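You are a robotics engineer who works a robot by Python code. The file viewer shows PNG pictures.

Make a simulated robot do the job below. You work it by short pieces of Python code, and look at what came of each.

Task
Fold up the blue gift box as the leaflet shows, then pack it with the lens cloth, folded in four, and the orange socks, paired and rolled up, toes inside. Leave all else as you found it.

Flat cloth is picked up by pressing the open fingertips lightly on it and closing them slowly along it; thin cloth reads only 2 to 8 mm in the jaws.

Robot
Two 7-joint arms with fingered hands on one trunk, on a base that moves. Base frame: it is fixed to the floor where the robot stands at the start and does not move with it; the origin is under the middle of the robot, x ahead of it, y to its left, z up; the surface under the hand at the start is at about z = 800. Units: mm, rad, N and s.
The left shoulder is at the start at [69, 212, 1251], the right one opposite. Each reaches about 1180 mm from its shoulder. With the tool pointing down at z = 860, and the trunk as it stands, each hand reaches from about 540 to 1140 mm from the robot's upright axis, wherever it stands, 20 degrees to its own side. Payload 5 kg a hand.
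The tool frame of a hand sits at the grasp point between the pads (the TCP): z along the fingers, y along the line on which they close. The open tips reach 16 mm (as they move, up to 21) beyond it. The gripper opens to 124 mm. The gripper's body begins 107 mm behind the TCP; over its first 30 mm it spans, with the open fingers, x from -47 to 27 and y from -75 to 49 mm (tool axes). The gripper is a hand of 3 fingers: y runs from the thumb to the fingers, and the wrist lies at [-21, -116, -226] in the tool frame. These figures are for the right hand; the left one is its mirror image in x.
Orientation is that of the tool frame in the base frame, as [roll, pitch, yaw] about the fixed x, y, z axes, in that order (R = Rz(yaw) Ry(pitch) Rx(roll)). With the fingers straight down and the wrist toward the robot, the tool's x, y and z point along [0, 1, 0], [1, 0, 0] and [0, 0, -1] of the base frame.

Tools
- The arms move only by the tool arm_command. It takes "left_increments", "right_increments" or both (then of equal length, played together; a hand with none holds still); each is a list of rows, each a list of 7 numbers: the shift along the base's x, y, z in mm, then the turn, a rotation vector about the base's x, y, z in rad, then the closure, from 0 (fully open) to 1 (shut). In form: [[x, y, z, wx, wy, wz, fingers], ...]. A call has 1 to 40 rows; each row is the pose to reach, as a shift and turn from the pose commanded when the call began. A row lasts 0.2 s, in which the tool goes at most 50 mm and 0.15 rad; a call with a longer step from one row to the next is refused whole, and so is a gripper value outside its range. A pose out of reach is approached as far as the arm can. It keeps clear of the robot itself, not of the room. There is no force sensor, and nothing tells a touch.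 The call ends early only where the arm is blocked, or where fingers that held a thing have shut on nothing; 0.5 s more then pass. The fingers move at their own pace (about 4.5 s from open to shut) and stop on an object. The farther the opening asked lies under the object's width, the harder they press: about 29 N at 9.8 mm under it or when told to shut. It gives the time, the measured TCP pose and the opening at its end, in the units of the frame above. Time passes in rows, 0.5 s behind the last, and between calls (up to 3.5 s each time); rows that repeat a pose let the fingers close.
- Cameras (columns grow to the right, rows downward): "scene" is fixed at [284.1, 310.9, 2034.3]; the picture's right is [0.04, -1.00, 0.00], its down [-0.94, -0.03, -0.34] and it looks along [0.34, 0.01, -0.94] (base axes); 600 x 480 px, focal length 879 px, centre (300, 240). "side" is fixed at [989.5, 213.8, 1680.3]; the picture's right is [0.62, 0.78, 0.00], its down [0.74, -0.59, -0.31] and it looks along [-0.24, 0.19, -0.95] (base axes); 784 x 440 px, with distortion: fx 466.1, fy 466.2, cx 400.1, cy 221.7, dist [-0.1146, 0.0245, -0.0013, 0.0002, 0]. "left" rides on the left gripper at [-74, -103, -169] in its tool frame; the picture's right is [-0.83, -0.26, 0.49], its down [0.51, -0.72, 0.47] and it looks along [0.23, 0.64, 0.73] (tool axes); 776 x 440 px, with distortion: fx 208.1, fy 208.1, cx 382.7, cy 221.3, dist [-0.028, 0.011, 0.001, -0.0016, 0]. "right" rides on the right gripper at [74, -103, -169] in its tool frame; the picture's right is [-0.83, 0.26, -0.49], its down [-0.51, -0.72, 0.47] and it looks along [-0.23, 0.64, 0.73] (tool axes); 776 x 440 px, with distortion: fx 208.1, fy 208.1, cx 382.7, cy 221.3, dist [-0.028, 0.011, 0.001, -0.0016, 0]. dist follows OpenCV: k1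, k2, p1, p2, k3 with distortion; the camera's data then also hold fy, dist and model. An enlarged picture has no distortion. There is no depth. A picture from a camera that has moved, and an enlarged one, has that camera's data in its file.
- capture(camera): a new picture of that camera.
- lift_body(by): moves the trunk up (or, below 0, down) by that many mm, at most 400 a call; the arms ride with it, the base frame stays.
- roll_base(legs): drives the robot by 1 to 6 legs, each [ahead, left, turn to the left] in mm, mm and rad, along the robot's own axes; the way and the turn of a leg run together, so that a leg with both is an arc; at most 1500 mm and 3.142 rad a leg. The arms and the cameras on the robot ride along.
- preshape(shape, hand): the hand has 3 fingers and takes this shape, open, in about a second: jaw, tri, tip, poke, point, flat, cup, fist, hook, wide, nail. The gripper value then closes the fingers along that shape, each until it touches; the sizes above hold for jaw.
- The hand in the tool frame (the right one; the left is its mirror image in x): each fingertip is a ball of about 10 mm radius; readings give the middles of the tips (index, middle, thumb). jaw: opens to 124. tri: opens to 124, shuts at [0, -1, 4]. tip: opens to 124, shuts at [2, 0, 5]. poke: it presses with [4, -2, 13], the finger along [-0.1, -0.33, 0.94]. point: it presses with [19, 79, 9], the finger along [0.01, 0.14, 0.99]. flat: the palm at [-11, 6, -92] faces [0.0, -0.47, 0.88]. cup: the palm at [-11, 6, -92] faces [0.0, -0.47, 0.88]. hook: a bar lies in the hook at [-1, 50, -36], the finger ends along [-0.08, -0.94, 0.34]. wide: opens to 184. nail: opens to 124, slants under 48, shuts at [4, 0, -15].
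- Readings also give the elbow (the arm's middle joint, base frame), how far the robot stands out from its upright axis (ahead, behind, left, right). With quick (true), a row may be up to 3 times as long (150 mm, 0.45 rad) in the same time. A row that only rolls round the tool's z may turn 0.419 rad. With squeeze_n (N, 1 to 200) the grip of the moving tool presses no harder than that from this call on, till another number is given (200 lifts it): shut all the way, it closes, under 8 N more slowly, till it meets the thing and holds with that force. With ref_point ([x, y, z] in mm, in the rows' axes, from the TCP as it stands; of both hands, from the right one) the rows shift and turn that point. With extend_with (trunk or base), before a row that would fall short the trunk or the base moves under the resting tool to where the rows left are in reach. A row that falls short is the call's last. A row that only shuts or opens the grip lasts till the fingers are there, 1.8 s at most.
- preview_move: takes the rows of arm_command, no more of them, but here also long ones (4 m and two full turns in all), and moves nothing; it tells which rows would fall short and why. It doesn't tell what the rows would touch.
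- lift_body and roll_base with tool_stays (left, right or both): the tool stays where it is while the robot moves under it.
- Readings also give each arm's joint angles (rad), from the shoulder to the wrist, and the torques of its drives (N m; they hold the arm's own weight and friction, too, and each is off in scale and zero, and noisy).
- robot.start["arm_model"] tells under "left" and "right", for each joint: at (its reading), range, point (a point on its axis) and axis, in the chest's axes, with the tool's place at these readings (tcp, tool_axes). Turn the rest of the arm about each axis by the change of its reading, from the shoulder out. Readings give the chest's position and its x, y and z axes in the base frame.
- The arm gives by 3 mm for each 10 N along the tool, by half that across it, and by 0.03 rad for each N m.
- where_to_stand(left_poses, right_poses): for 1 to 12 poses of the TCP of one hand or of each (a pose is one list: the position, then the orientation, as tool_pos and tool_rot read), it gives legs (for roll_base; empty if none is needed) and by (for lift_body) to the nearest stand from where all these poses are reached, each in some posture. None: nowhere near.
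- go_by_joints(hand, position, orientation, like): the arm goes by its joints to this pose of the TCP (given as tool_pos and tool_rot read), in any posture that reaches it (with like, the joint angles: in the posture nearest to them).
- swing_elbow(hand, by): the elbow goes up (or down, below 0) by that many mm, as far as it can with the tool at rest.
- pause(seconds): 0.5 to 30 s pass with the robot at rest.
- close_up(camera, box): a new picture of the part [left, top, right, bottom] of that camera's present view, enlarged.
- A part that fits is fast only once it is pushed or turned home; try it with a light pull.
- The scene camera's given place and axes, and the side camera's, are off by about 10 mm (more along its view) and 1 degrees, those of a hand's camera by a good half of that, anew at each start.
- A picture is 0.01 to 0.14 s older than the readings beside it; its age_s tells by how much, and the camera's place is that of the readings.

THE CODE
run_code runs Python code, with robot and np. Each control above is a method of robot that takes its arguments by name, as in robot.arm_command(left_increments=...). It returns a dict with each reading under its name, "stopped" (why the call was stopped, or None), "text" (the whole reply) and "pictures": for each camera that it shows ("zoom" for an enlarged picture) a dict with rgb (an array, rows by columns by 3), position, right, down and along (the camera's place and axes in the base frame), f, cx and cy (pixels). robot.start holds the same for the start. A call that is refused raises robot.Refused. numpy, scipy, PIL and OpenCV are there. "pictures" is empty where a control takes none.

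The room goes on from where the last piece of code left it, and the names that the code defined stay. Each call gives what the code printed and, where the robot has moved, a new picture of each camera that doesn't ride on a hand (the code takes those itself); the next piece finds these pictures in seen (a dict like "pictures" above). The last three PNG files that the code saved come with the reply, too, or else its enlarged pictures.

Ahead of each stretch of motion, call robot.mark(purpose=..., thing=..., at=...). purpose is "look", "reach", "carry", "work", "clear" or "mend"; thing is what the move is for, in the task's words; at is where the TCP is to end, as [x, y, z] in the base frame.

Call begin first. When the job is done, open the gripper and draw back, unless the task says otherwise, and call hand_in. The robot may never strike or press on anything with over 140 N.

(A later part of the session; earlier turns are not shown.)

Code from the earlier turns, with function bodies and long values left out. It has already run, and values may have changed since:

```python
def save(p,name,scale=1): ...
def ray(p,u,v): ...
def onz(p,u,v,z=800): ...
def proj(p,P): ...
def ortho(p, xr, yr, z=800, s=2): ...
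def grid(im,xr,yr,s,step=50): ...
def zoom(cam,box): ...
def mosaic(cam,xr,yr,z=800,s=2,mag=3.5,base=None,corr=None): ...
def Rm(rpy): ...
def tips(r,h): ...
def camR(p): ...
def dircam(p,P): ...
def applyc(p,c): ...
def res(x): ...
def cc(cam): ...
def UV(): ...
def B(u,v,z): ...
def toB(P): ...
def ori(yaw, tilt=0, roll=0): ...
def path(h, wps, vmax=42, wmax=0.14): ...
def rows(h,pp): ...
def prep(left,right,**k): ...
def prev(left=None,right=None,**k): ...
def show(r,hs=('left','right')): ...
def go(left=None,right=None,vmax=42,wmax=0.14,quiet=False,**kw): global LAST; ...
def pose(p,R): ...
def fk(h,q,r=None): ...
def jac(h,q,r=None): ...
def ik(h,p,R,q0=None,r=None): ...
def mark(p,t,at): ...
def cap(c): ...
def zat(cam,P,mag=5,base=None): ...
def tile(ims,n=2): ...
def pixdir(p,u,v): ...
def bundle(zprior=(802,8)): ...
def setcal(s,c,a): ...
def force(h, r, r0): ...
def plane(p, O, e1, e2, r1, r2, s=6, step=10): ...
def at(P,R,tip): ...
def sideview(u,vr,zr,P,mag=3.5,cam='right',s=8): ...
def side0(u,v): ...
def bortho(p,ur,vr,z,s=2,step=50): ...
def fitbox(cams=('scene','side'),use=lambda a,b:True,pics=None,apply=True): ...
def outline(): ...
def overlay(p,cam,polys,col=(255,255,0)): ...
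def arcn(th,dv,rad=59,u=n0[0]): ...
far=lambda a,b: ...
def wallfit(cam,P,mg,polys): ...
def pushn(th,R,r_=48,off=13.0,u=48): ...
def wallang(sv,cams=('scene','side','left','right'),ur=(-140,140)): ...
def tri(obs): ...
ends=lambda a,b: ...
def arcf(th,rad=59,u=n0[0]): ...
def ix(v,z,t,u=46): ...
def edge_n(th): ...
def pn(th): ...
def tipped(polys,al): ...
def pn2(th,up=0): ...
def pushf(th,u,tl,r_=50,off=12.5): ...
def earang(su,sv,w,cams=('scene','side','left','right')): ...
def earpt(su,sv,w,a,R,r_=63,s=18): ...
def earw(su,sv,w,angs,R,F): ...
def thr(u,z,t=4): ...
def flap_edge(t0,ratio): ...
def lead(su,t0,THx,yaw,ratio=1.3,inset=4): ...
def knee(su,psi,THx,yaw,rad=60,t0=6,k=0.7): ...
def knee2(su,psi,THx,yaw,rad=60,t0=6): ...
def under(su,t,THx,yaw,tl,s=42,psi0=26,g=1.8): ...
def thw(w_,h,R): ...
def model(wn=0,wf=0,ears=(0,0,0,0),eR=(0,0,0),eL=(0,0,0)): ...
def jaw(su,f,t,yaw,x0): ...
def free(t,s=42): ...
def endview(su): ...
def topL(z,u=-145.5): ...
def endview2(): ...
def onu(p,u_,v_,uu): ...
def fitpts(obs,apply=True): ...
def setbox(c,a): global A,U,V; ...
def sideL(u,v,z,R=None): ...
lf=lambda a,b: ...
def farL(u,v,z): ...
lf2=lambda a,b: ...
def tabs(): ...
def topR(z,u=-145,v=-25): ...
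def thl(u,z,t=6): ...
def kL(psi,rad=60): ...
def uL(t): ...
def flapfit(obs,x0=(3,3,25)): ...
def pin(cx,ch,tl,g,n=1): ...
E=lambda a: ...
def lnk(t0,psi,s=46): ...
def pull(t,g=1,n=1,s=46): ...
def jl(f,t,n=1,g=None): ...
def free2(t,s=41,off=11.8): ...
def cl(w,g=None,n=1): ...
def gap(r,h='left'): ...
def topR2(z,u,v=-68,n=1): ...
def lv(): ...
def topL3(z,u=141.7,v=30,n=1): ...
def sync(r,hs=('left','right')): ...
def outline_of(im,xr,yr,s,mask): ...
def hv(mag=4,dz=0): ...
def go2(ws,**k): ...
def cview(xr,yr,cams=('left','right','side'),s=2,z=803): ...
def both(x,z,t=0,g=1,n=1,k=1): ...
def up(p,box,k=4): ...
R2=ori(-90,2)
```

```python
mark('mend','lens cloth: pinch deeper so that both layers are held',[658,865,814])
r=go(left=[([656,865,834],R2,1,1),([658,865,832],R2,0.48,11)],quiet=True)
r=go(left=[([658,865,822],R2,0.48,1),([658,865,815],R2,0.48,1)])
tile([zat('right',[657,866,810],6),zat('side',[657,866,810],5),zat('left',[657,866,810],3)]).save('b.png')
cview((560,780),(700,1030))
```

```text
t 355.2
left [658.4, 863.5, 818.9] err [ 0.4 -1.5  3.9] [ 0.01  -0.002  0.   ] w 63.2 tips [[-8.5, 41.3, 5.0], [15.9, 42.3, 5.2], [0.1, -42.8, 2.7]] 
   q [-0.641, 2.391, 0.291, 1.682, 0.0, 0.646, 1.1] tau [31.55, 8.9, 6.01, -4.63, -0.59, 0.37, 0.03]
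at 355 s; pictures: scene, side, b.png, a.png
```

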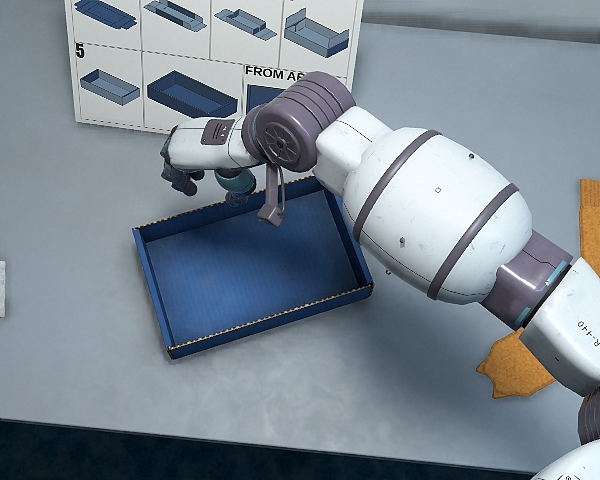

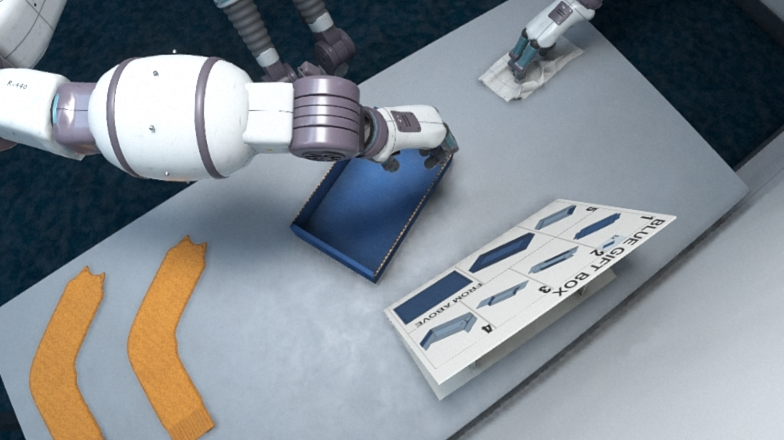

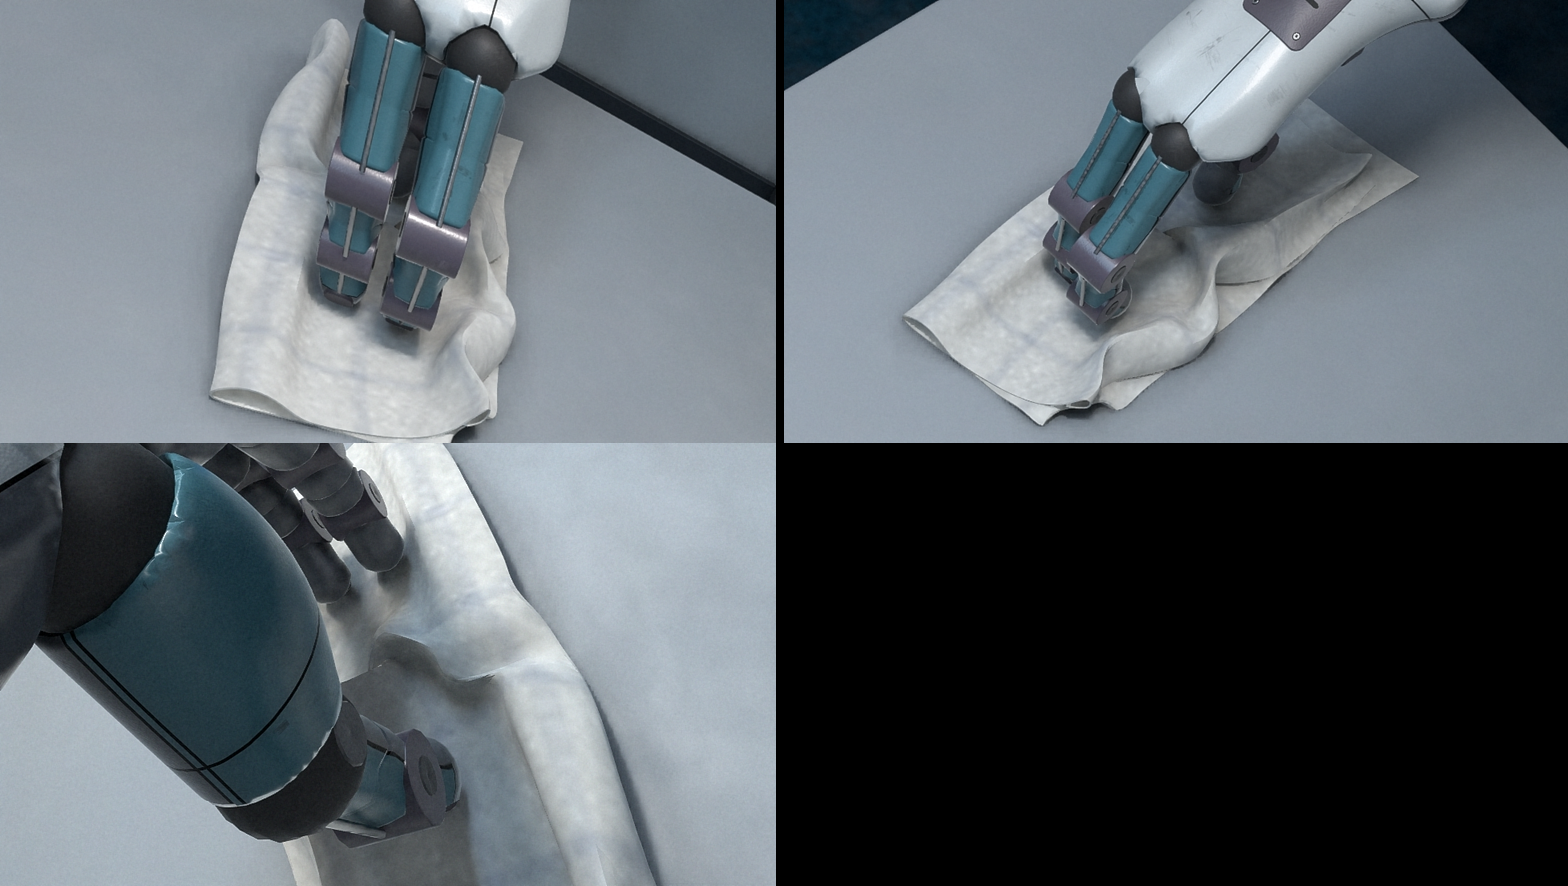

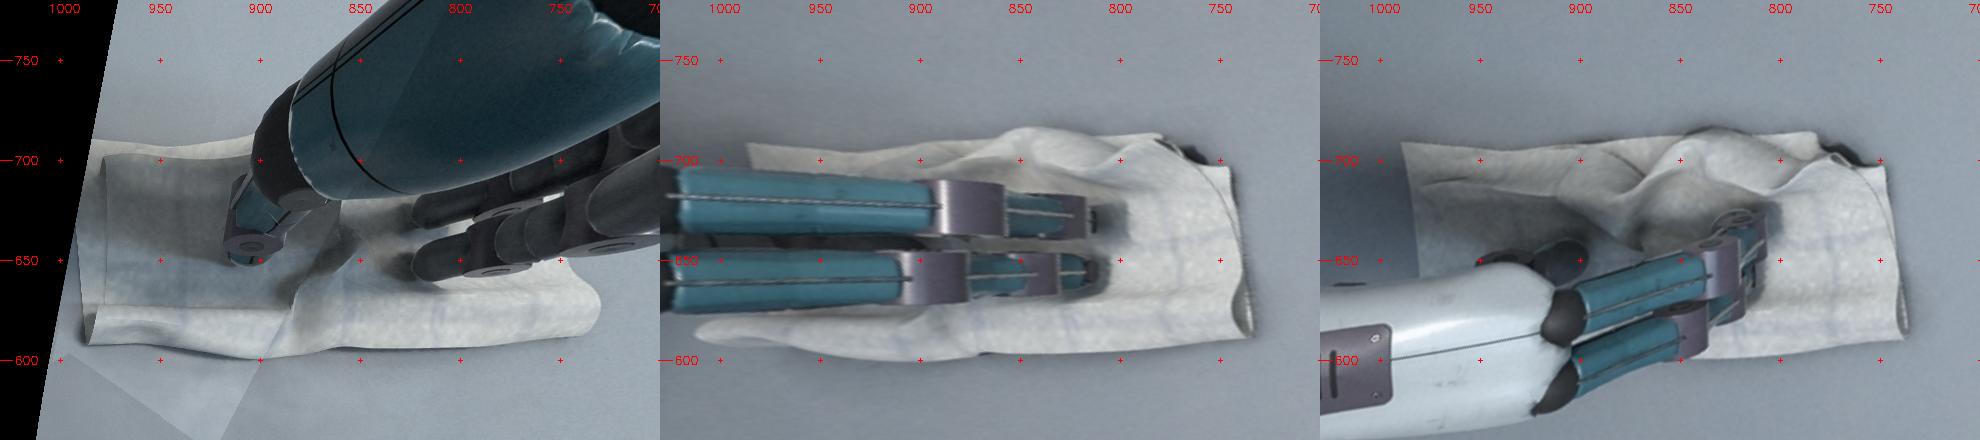

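```python
r=go(left=[([658,865,813.5],R2,0.52,1),([658,865,812.5],R2,1.0,15),(None,None,1.0,1)],squeeze_n=20)
tile([zat('right',[657,866,810],6),zat('side',[657,866,810],5),zat('left',[657,866,810],3)]).save('b.png')
cview((560,780),(700,1030))
```

```text
t 360.6
left [659.4, 863.0, 816.3] err [ 1.4 -2.   3.8] [ 0.    -0.002  0.   ] w 10.4 tips [[-9.1, 13.4, 4.6], [14.9, 9.8, 2.5], [-1.9, -6.3, 1.6]] 
   q [-0.649, 2.386, 0.3, 1.676, 0.005, 0.653, 1.091] tau [31.32, 8.4, 5.71, -4.12, -0.93, 0.13, 0.0]
at 361 s; pictures: scene, side, b.png, a.png
```

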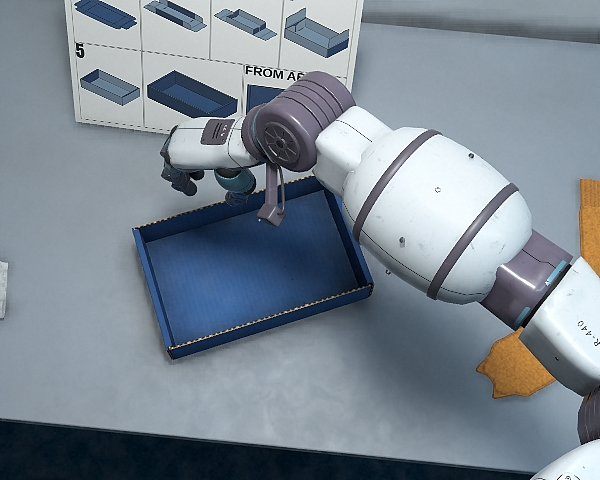

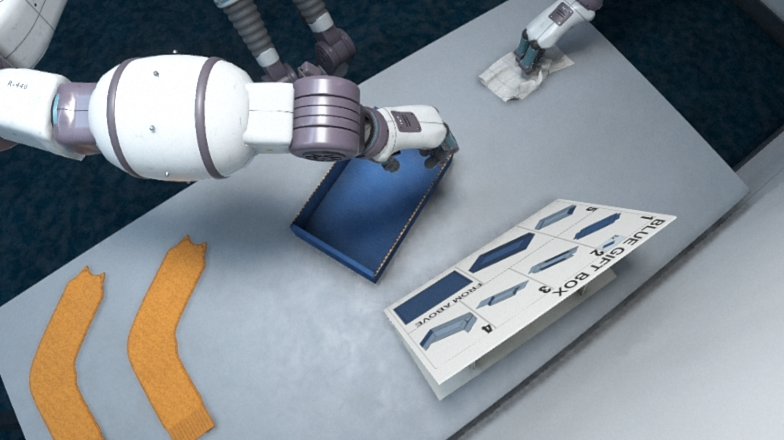

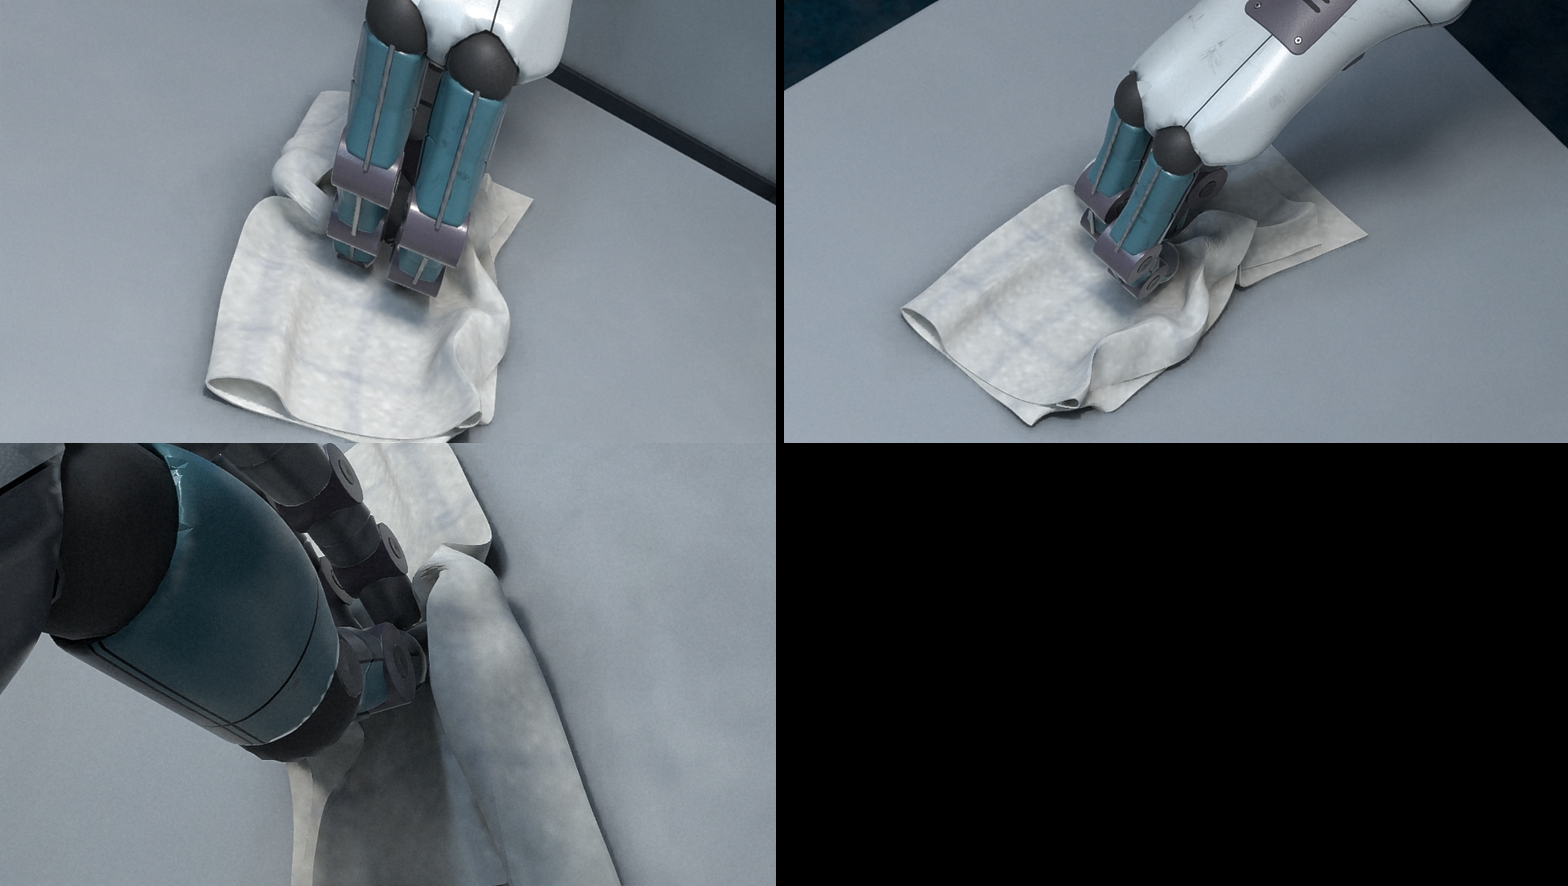

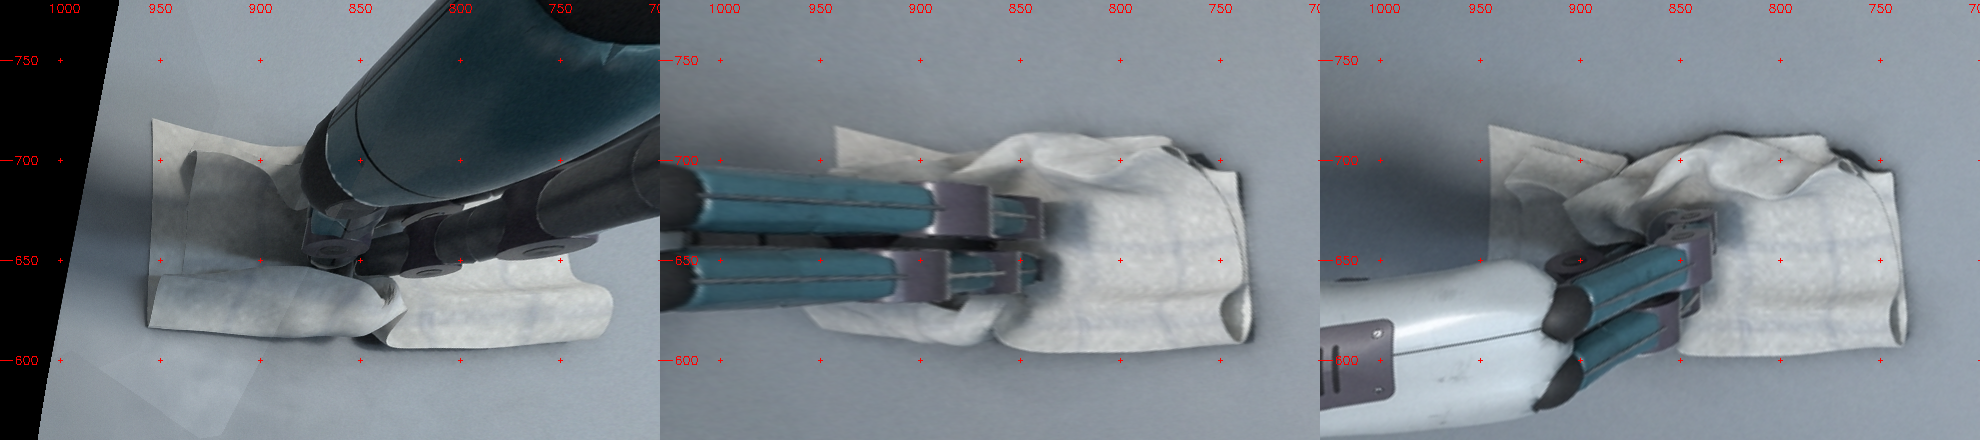

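```python
def thpose(Pth,R,g,zt=2.7):
    ty=-(10+62*(1-g)) if g<0.93 else -6.5
    return (np.array(Pth)-R@np.array([0,ty,zt]),R,g,1)
mark('mend','lens cloth: centre the pinch on the middle line',[658,865,814])
Pth=np.array([658,871.5,813.0])
R6=ori(-90,7); Rn=ori(-90,-1)
w=[thpose(Pth,ori(-90,5),1.0,1.5)]
for i,g in enumerate(np.linspace(0.9,0.69,7)): w.append(thpose(Pth+[0,0,0.5],R6,g))
w.append(thpose(Pth+[0,0,0.5],ori(-90,3),0.69)); w.append(thpose(Pth-[0,0,1.5],Rn,0.69))
r=go(left=w)
print(tips(r,'left'))
tile([zat('right',[657,846,810],6),zat('side',[657,846,810],5),zat('left',[657,846,810],3)]).save('b.png')
cview((560,780),(700,1030))
```

```text
t 363.2
left [659.0, 838.8, 817.9] err [ 1.  -3.4  4.2] [-0.002 -0.001  0.003] w 42.3 tips [[-7.9, 28.6, 5.7], [15.4, 27.7, 4.2], [-0.1, -34.6, 3.7]] 
   q [-0.637, 2.433, 0.305, 1.717, -0.033, 0.583, 1.168] tau [30.01, 7.01, 4.34, -4.04, -1.31, 0.29, -0.04]
[[651.192 810.269 811.747]
 [674.487 811.215 813.284]
 [658.799 873.453 814.74 ]]
at 364 s; pictures: scene, side, b.png, a.png
```

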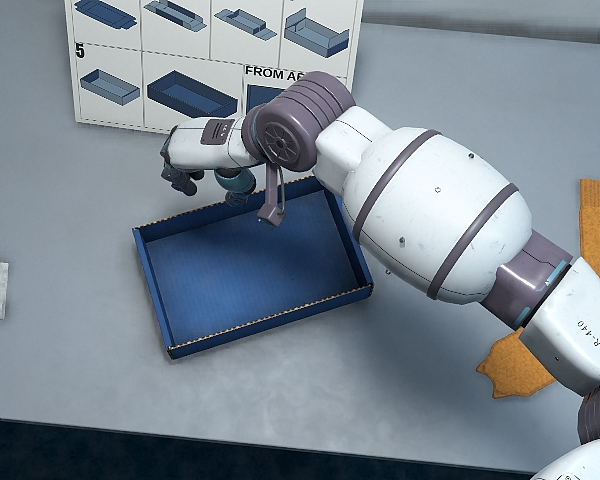

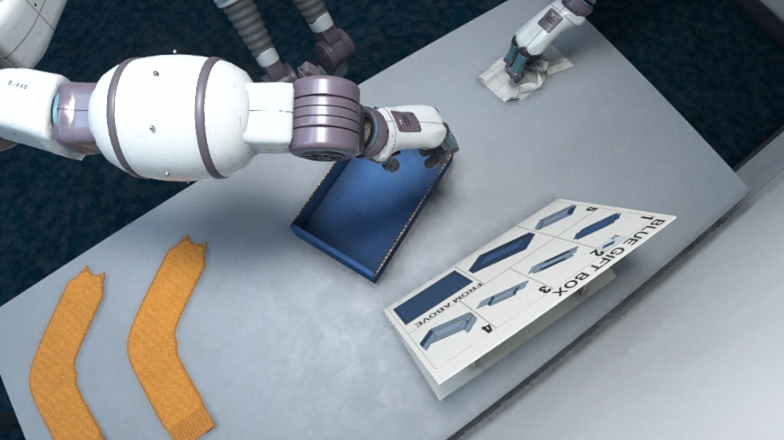

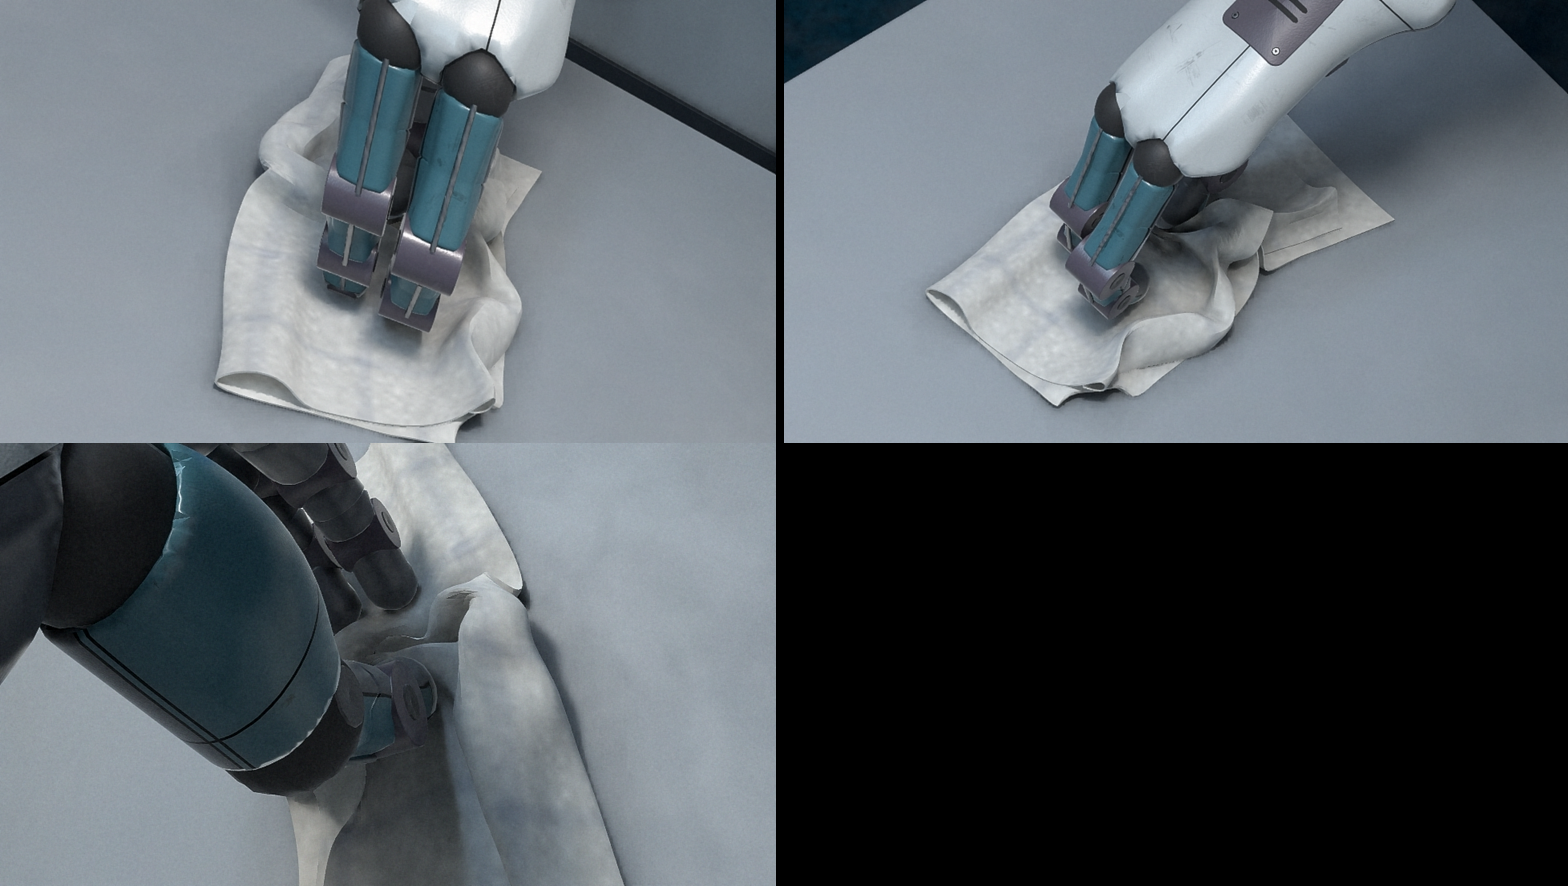

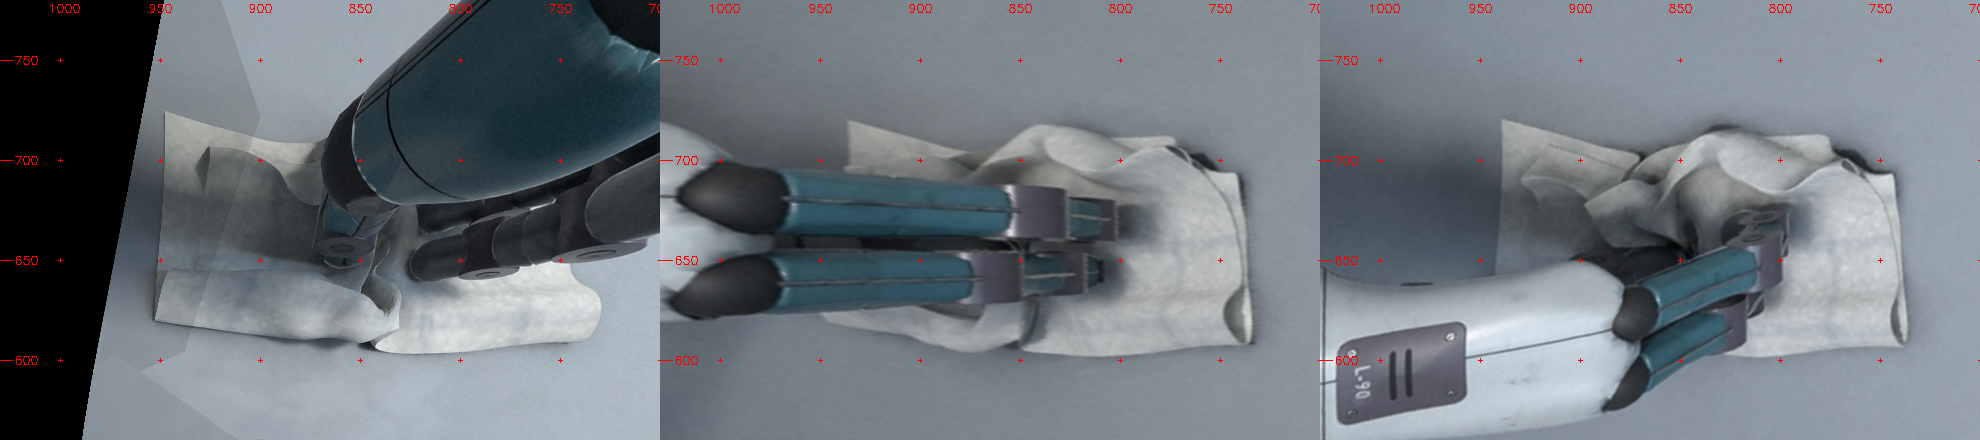

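```python
r=go(left=[([658,845,813],Rn,1.0,11),(None,None,1.0,1)],squeeze_n=20)
cview((560,780),(700,1030))
mark('carry','lens cloth: lift by its middle line (second fold)',[658,845,860])
r=go(left=[([658,844,822],Rn,1,1),([658,844,862],Rn,1,3)])
tile([zat('right',[657,846,830],6),zat('side',[657,846,830],5),zat('left',[657,846,830],2.5),zat('scene',[657,760,810],4)]).save('b.png')
```

```text
t 367.8
left [658.5, 842.5, 816.4] err [ 0.5 -2.5  3.4] [-0.002 -0.     0.002] w 13.0 tips [[-8.5, 12.7, 2.4], [14.3, 12.9, 2.7], [-0.8, -7.8, 0.0]] 
   q [-0.648, 2.417, 0.321, 1.712, -0.072, 0.588, 1.196] tau [32.61, 7.04, 5.97, -5.57, -0.99, -0.23, -0.18]
t 369.0
left [658.6, 842.4, 862.8] err [ 0.6 -1.6  0.8] [ 0.    -0.002  0.003] w 8.4 tips [[-8.8, 12.2, 4.3], [15.4, 11.9, 3.7], [-1.1, -6.3, 0.9]] 
   q [-0.552, 2.393, 0.316, 1.758, -0.145, 0.621, 1.293] tau [35.07, 9.95, 9.82, -5.05, -0.07, 0.57, 0.1]
at 369 s; pictures: scene, side, a.png, b.png
```

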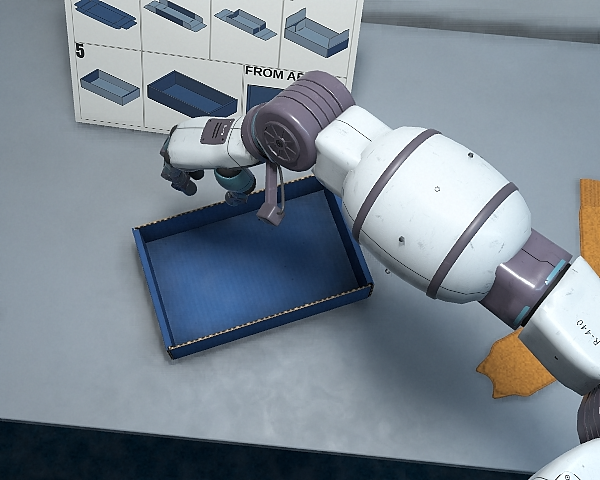

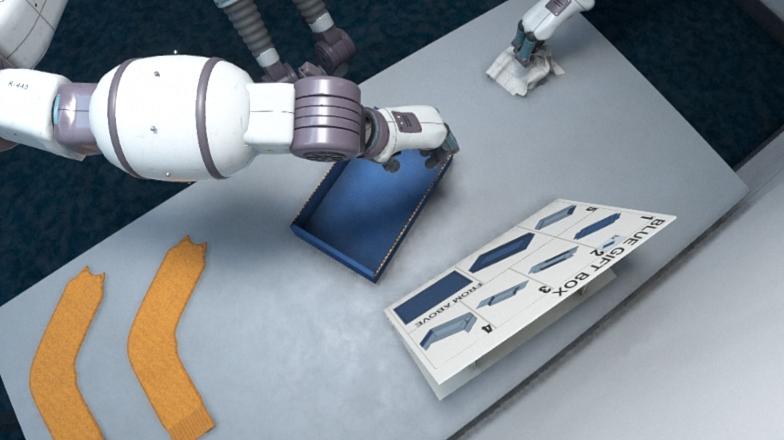

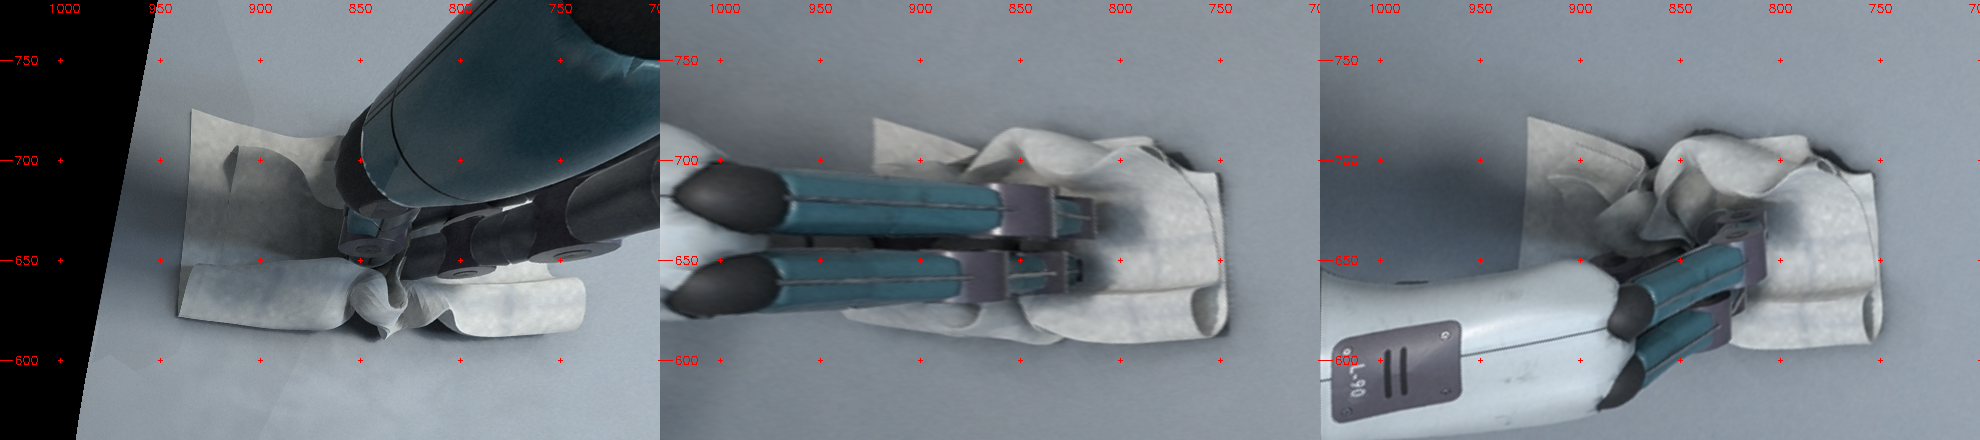

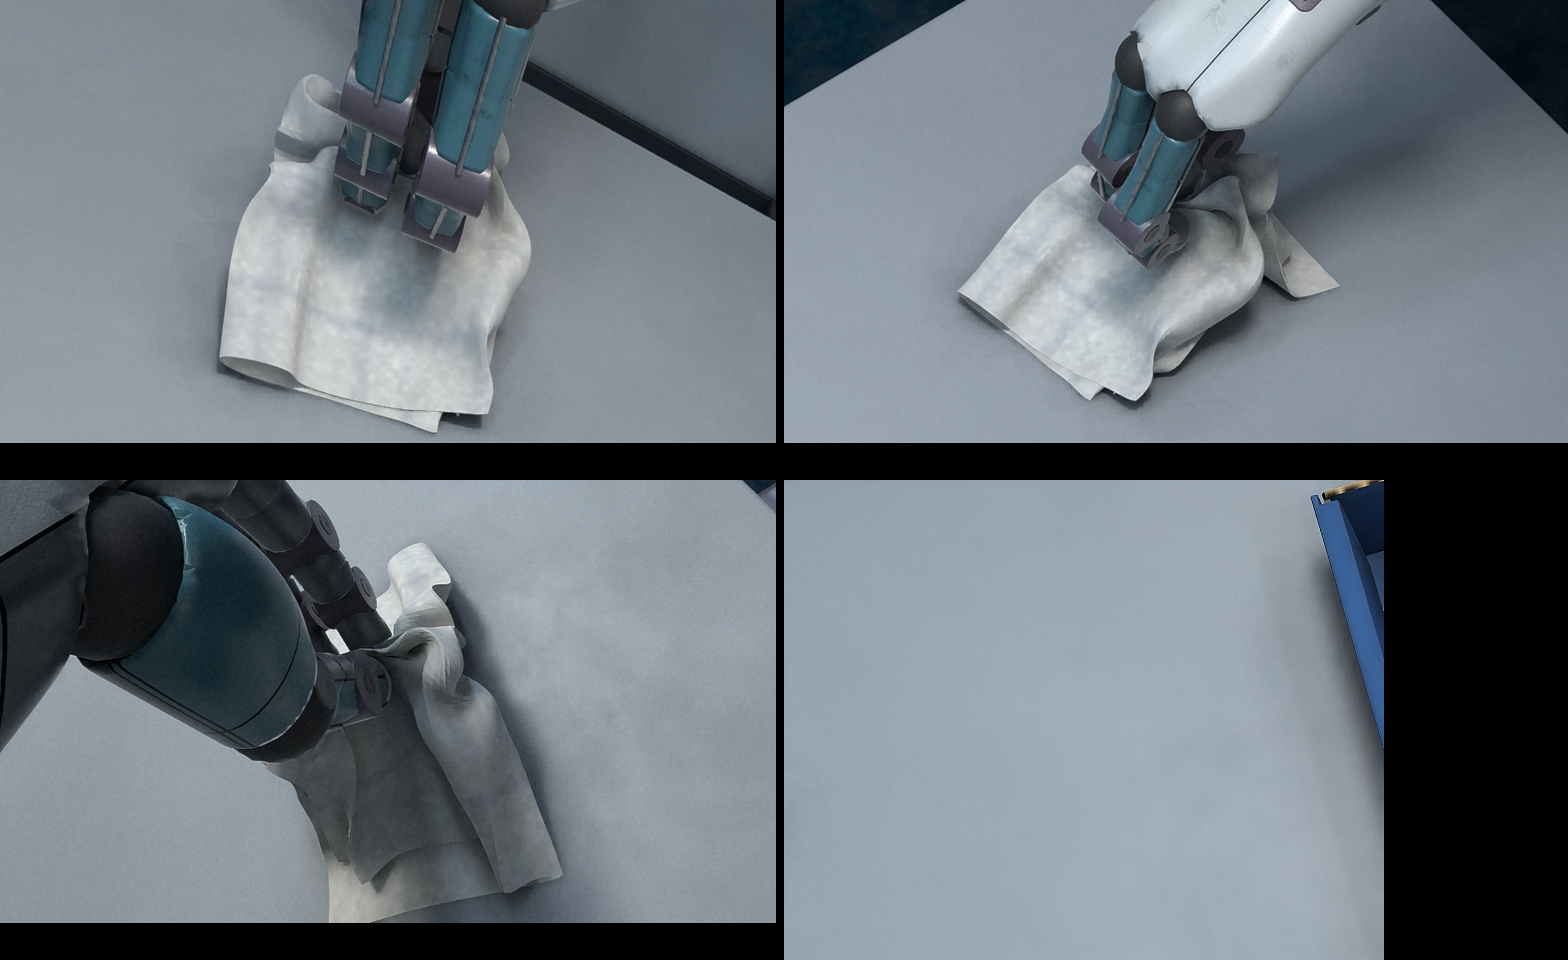

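```python
mark('carry','lens cloth: lift by its middle line (second fold)',[658,835,985])
r=go(left=[([658,844,930],Rn,1,4),([658,835,985],ori(-84,0),1,3)])
tile([zat('right',[657,835,930],4),zat('side',[657,835,930],4),zat('left',[657,835,930],2),cap('left')]).save('b.png')
```

```text
t 371.3
left [658.6, 833.7, 984.8] err [ 0.6 -1.3 -0.2] [0.002 0.    0.001] w 6.7 tips [[-9.1, 12.3, 4.5], [14.8, 11.3, 3.4], [-1.8, -8.6, 2.0]] 
   q [-0.297, 2.372, 0.271, 1.85, -0.176, 0.672, 1.517] tau [31.45, 13.89, 10.72, -7.37, -0.09, 0.26, -0.02]
at 372 s; pictures: scene, side, b.png
```

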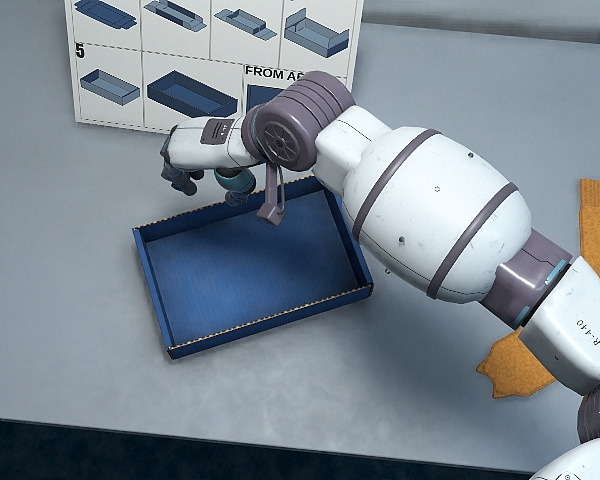

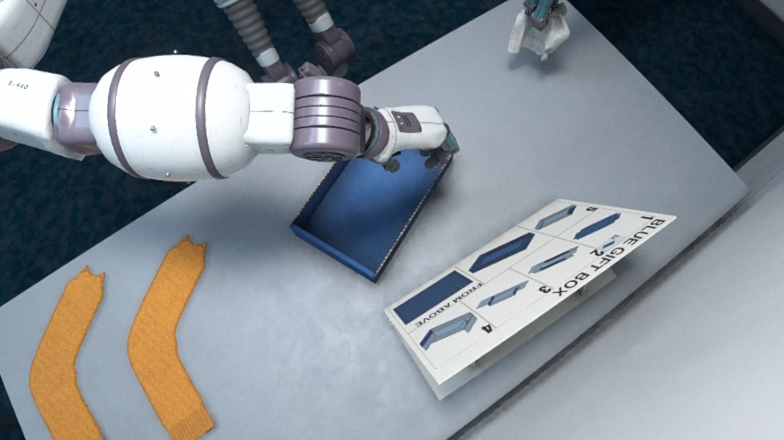

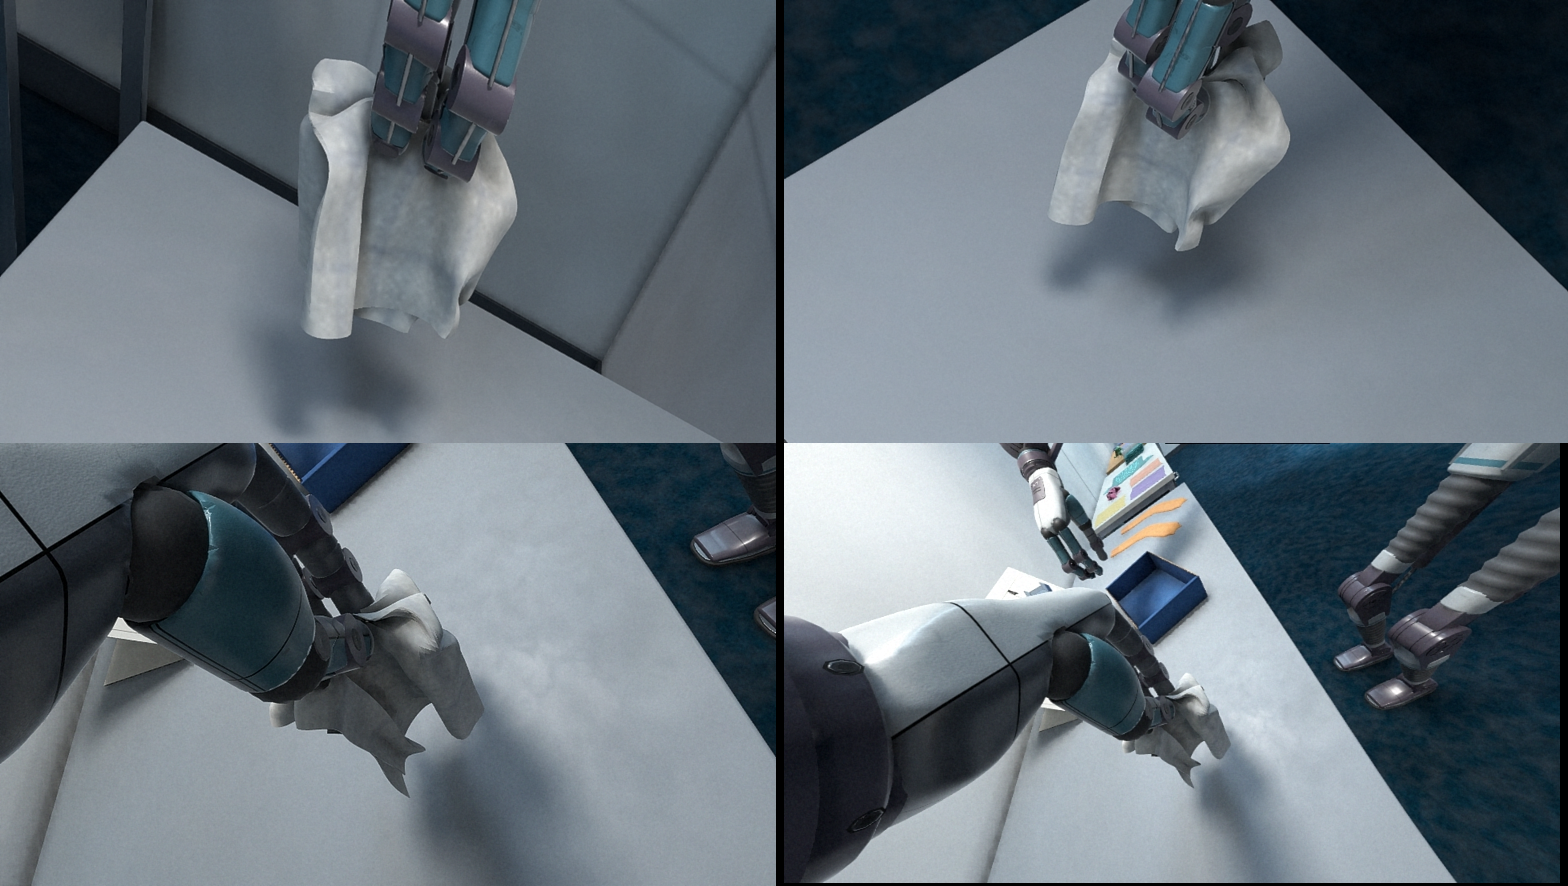

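```python
P=np.array([657,835,965])
tile([up(zat('right',P,6),(150,0,650,440),2),up(zat('side',P,6),(200,0,700,440),2)]).save('a.png')
tile([up(zat('left',[635,835,965],5),(0,0,776,440),1),up(zat('left',[660,850,910],4),(0,0,776,440),1),up(zat('scene',[657,835,930],3),(0,0,600,480),1)]).save('b.png')
```

```text
at 372 s; pictures: a.png, b.png
```

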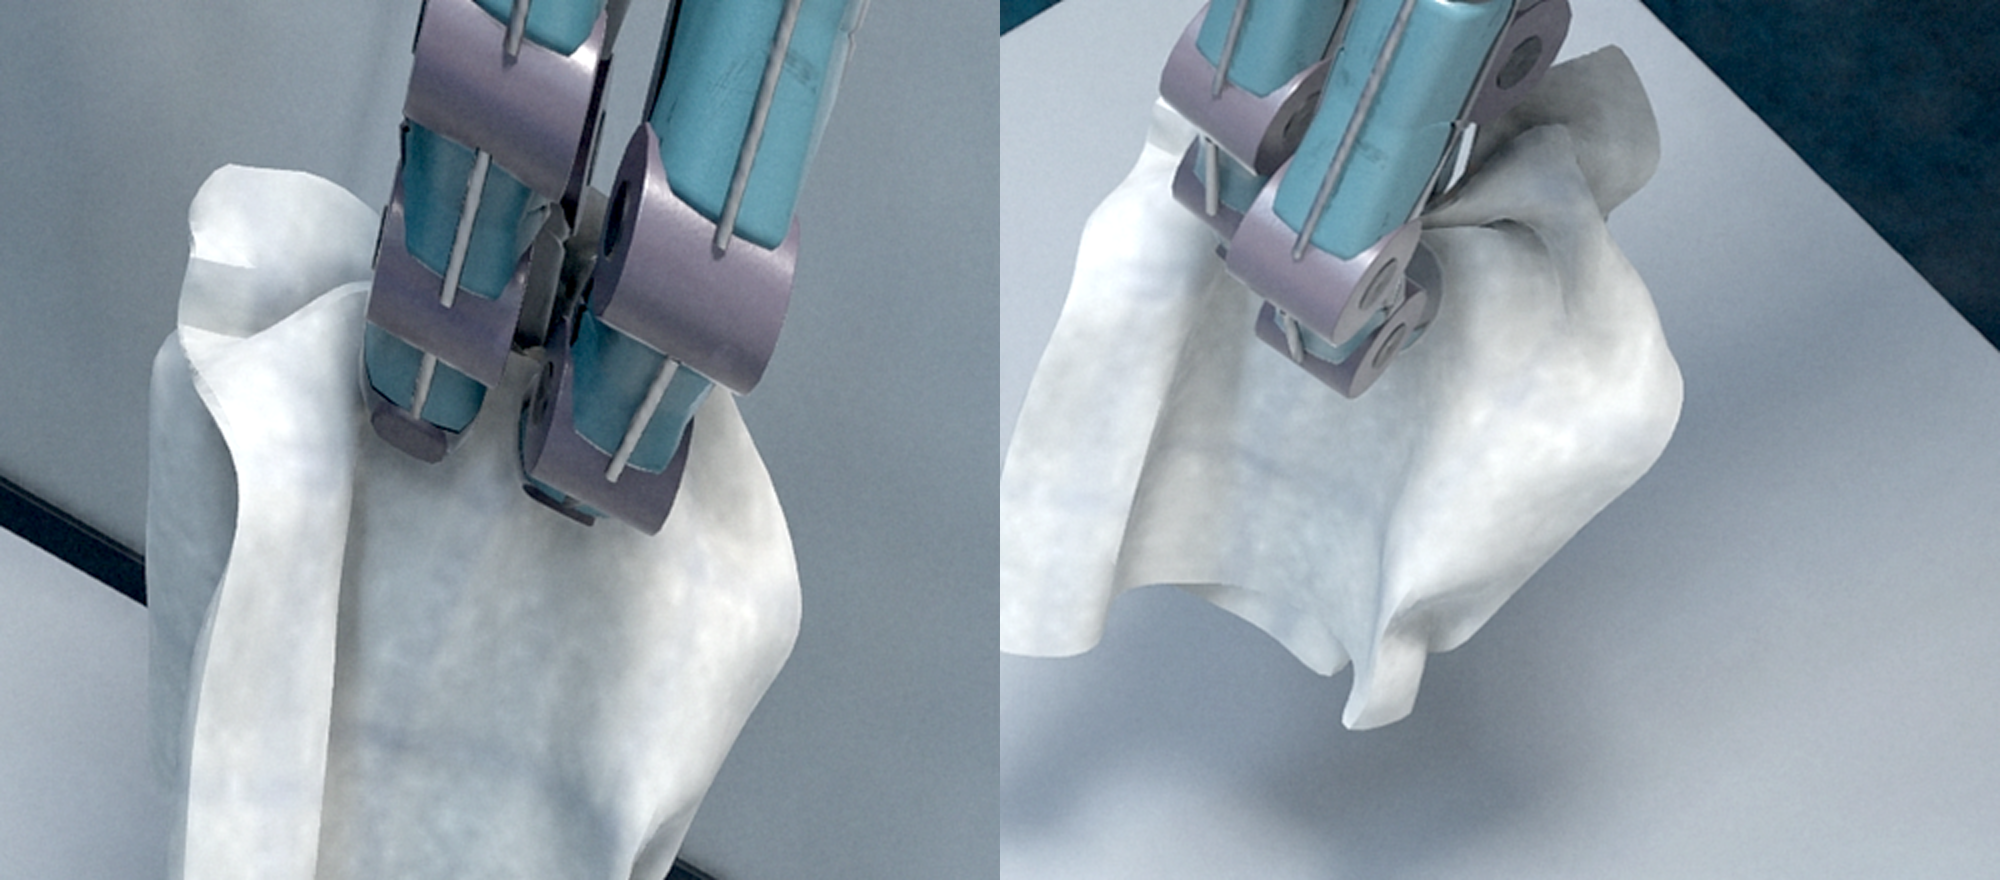

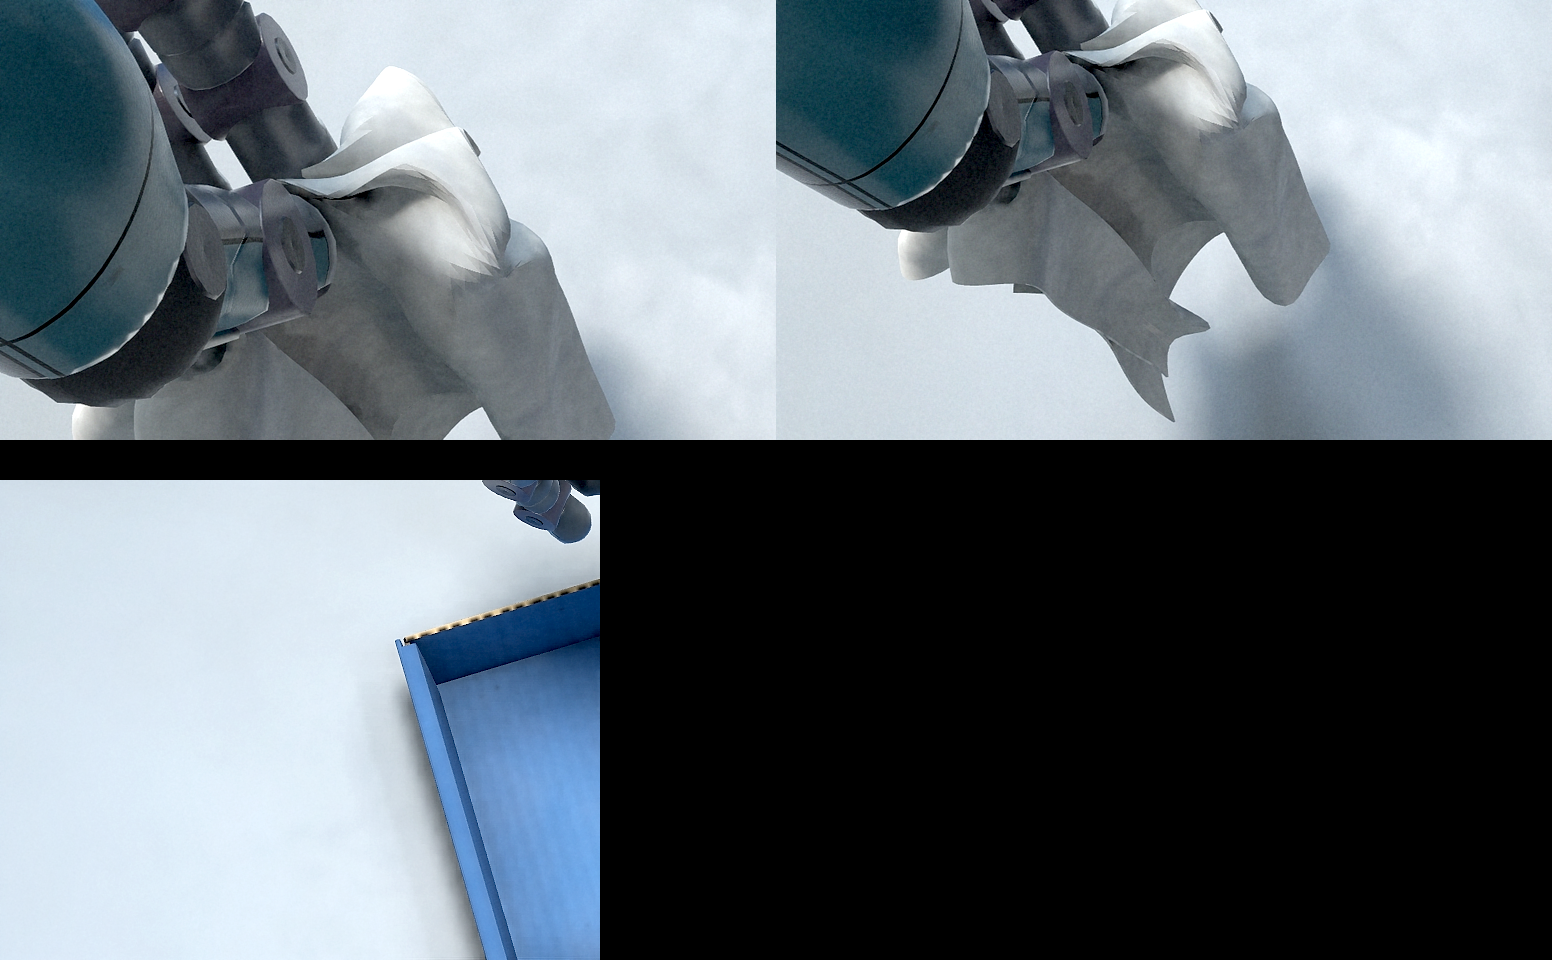

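```python
mark('work','lens cloth: lay the second fold down',[658,725,826])
Lw=[([658,868,930],ori(-90,-5),1,3),([658,855,900],ori(-90,-12),1,2),([658,815,865],ori(-90,-25),1,3),([658,765,838],ori(-90,-38),1,3),([658,730,826],ori(-90,-42),1,2)]
prev(left=Lw)
```

```text
13 rows: every row is in reach
left fingertips at the last pose, as now bent (base frame): [[650.0, 724.0, 814.0], [674.0, 723.0, 816.0], [658.0, 736.0, 830.0]]
at 372 s; pictures: scene, side
```

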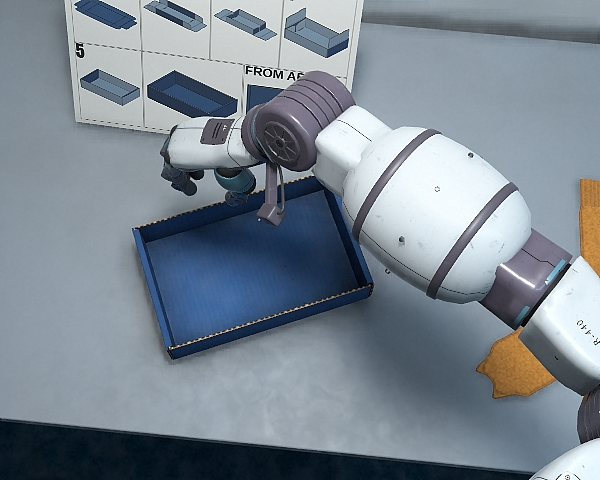

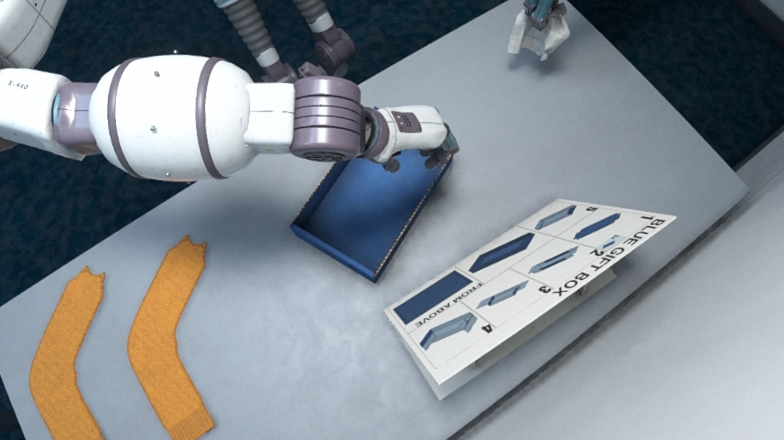

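```python
Lw[-1]=([658,732,828],ori(-90,-42),1,2)
r=go(left=Lw)
cview((560,780),(640,920))
tile([zat('right',[657,770,810],5),zat('side',[657,770,810],5),zat('left',[657,780,810],2.5)]).save('b.png')
```

```text
t 375.7
left [659.0, 730.9, 828.2] err [ 1.  -1.1  0.2] [-0.    -0.003 -0.   ] w 6.4 tips [[-9.5, 11.0, 4.0], [16.3, 10.1, 2.5], [-1.8, -8.6, 2.0]] 
   q [-0.963, 2.56, 0.979, 1.805, -1.599, 1.127, 2.765] tau [39.61, -1.49, 12.97, -1.75, -0.8, 0.12, -0.02]
at 376 s; pictures: scene, side, a.png, b.png
```

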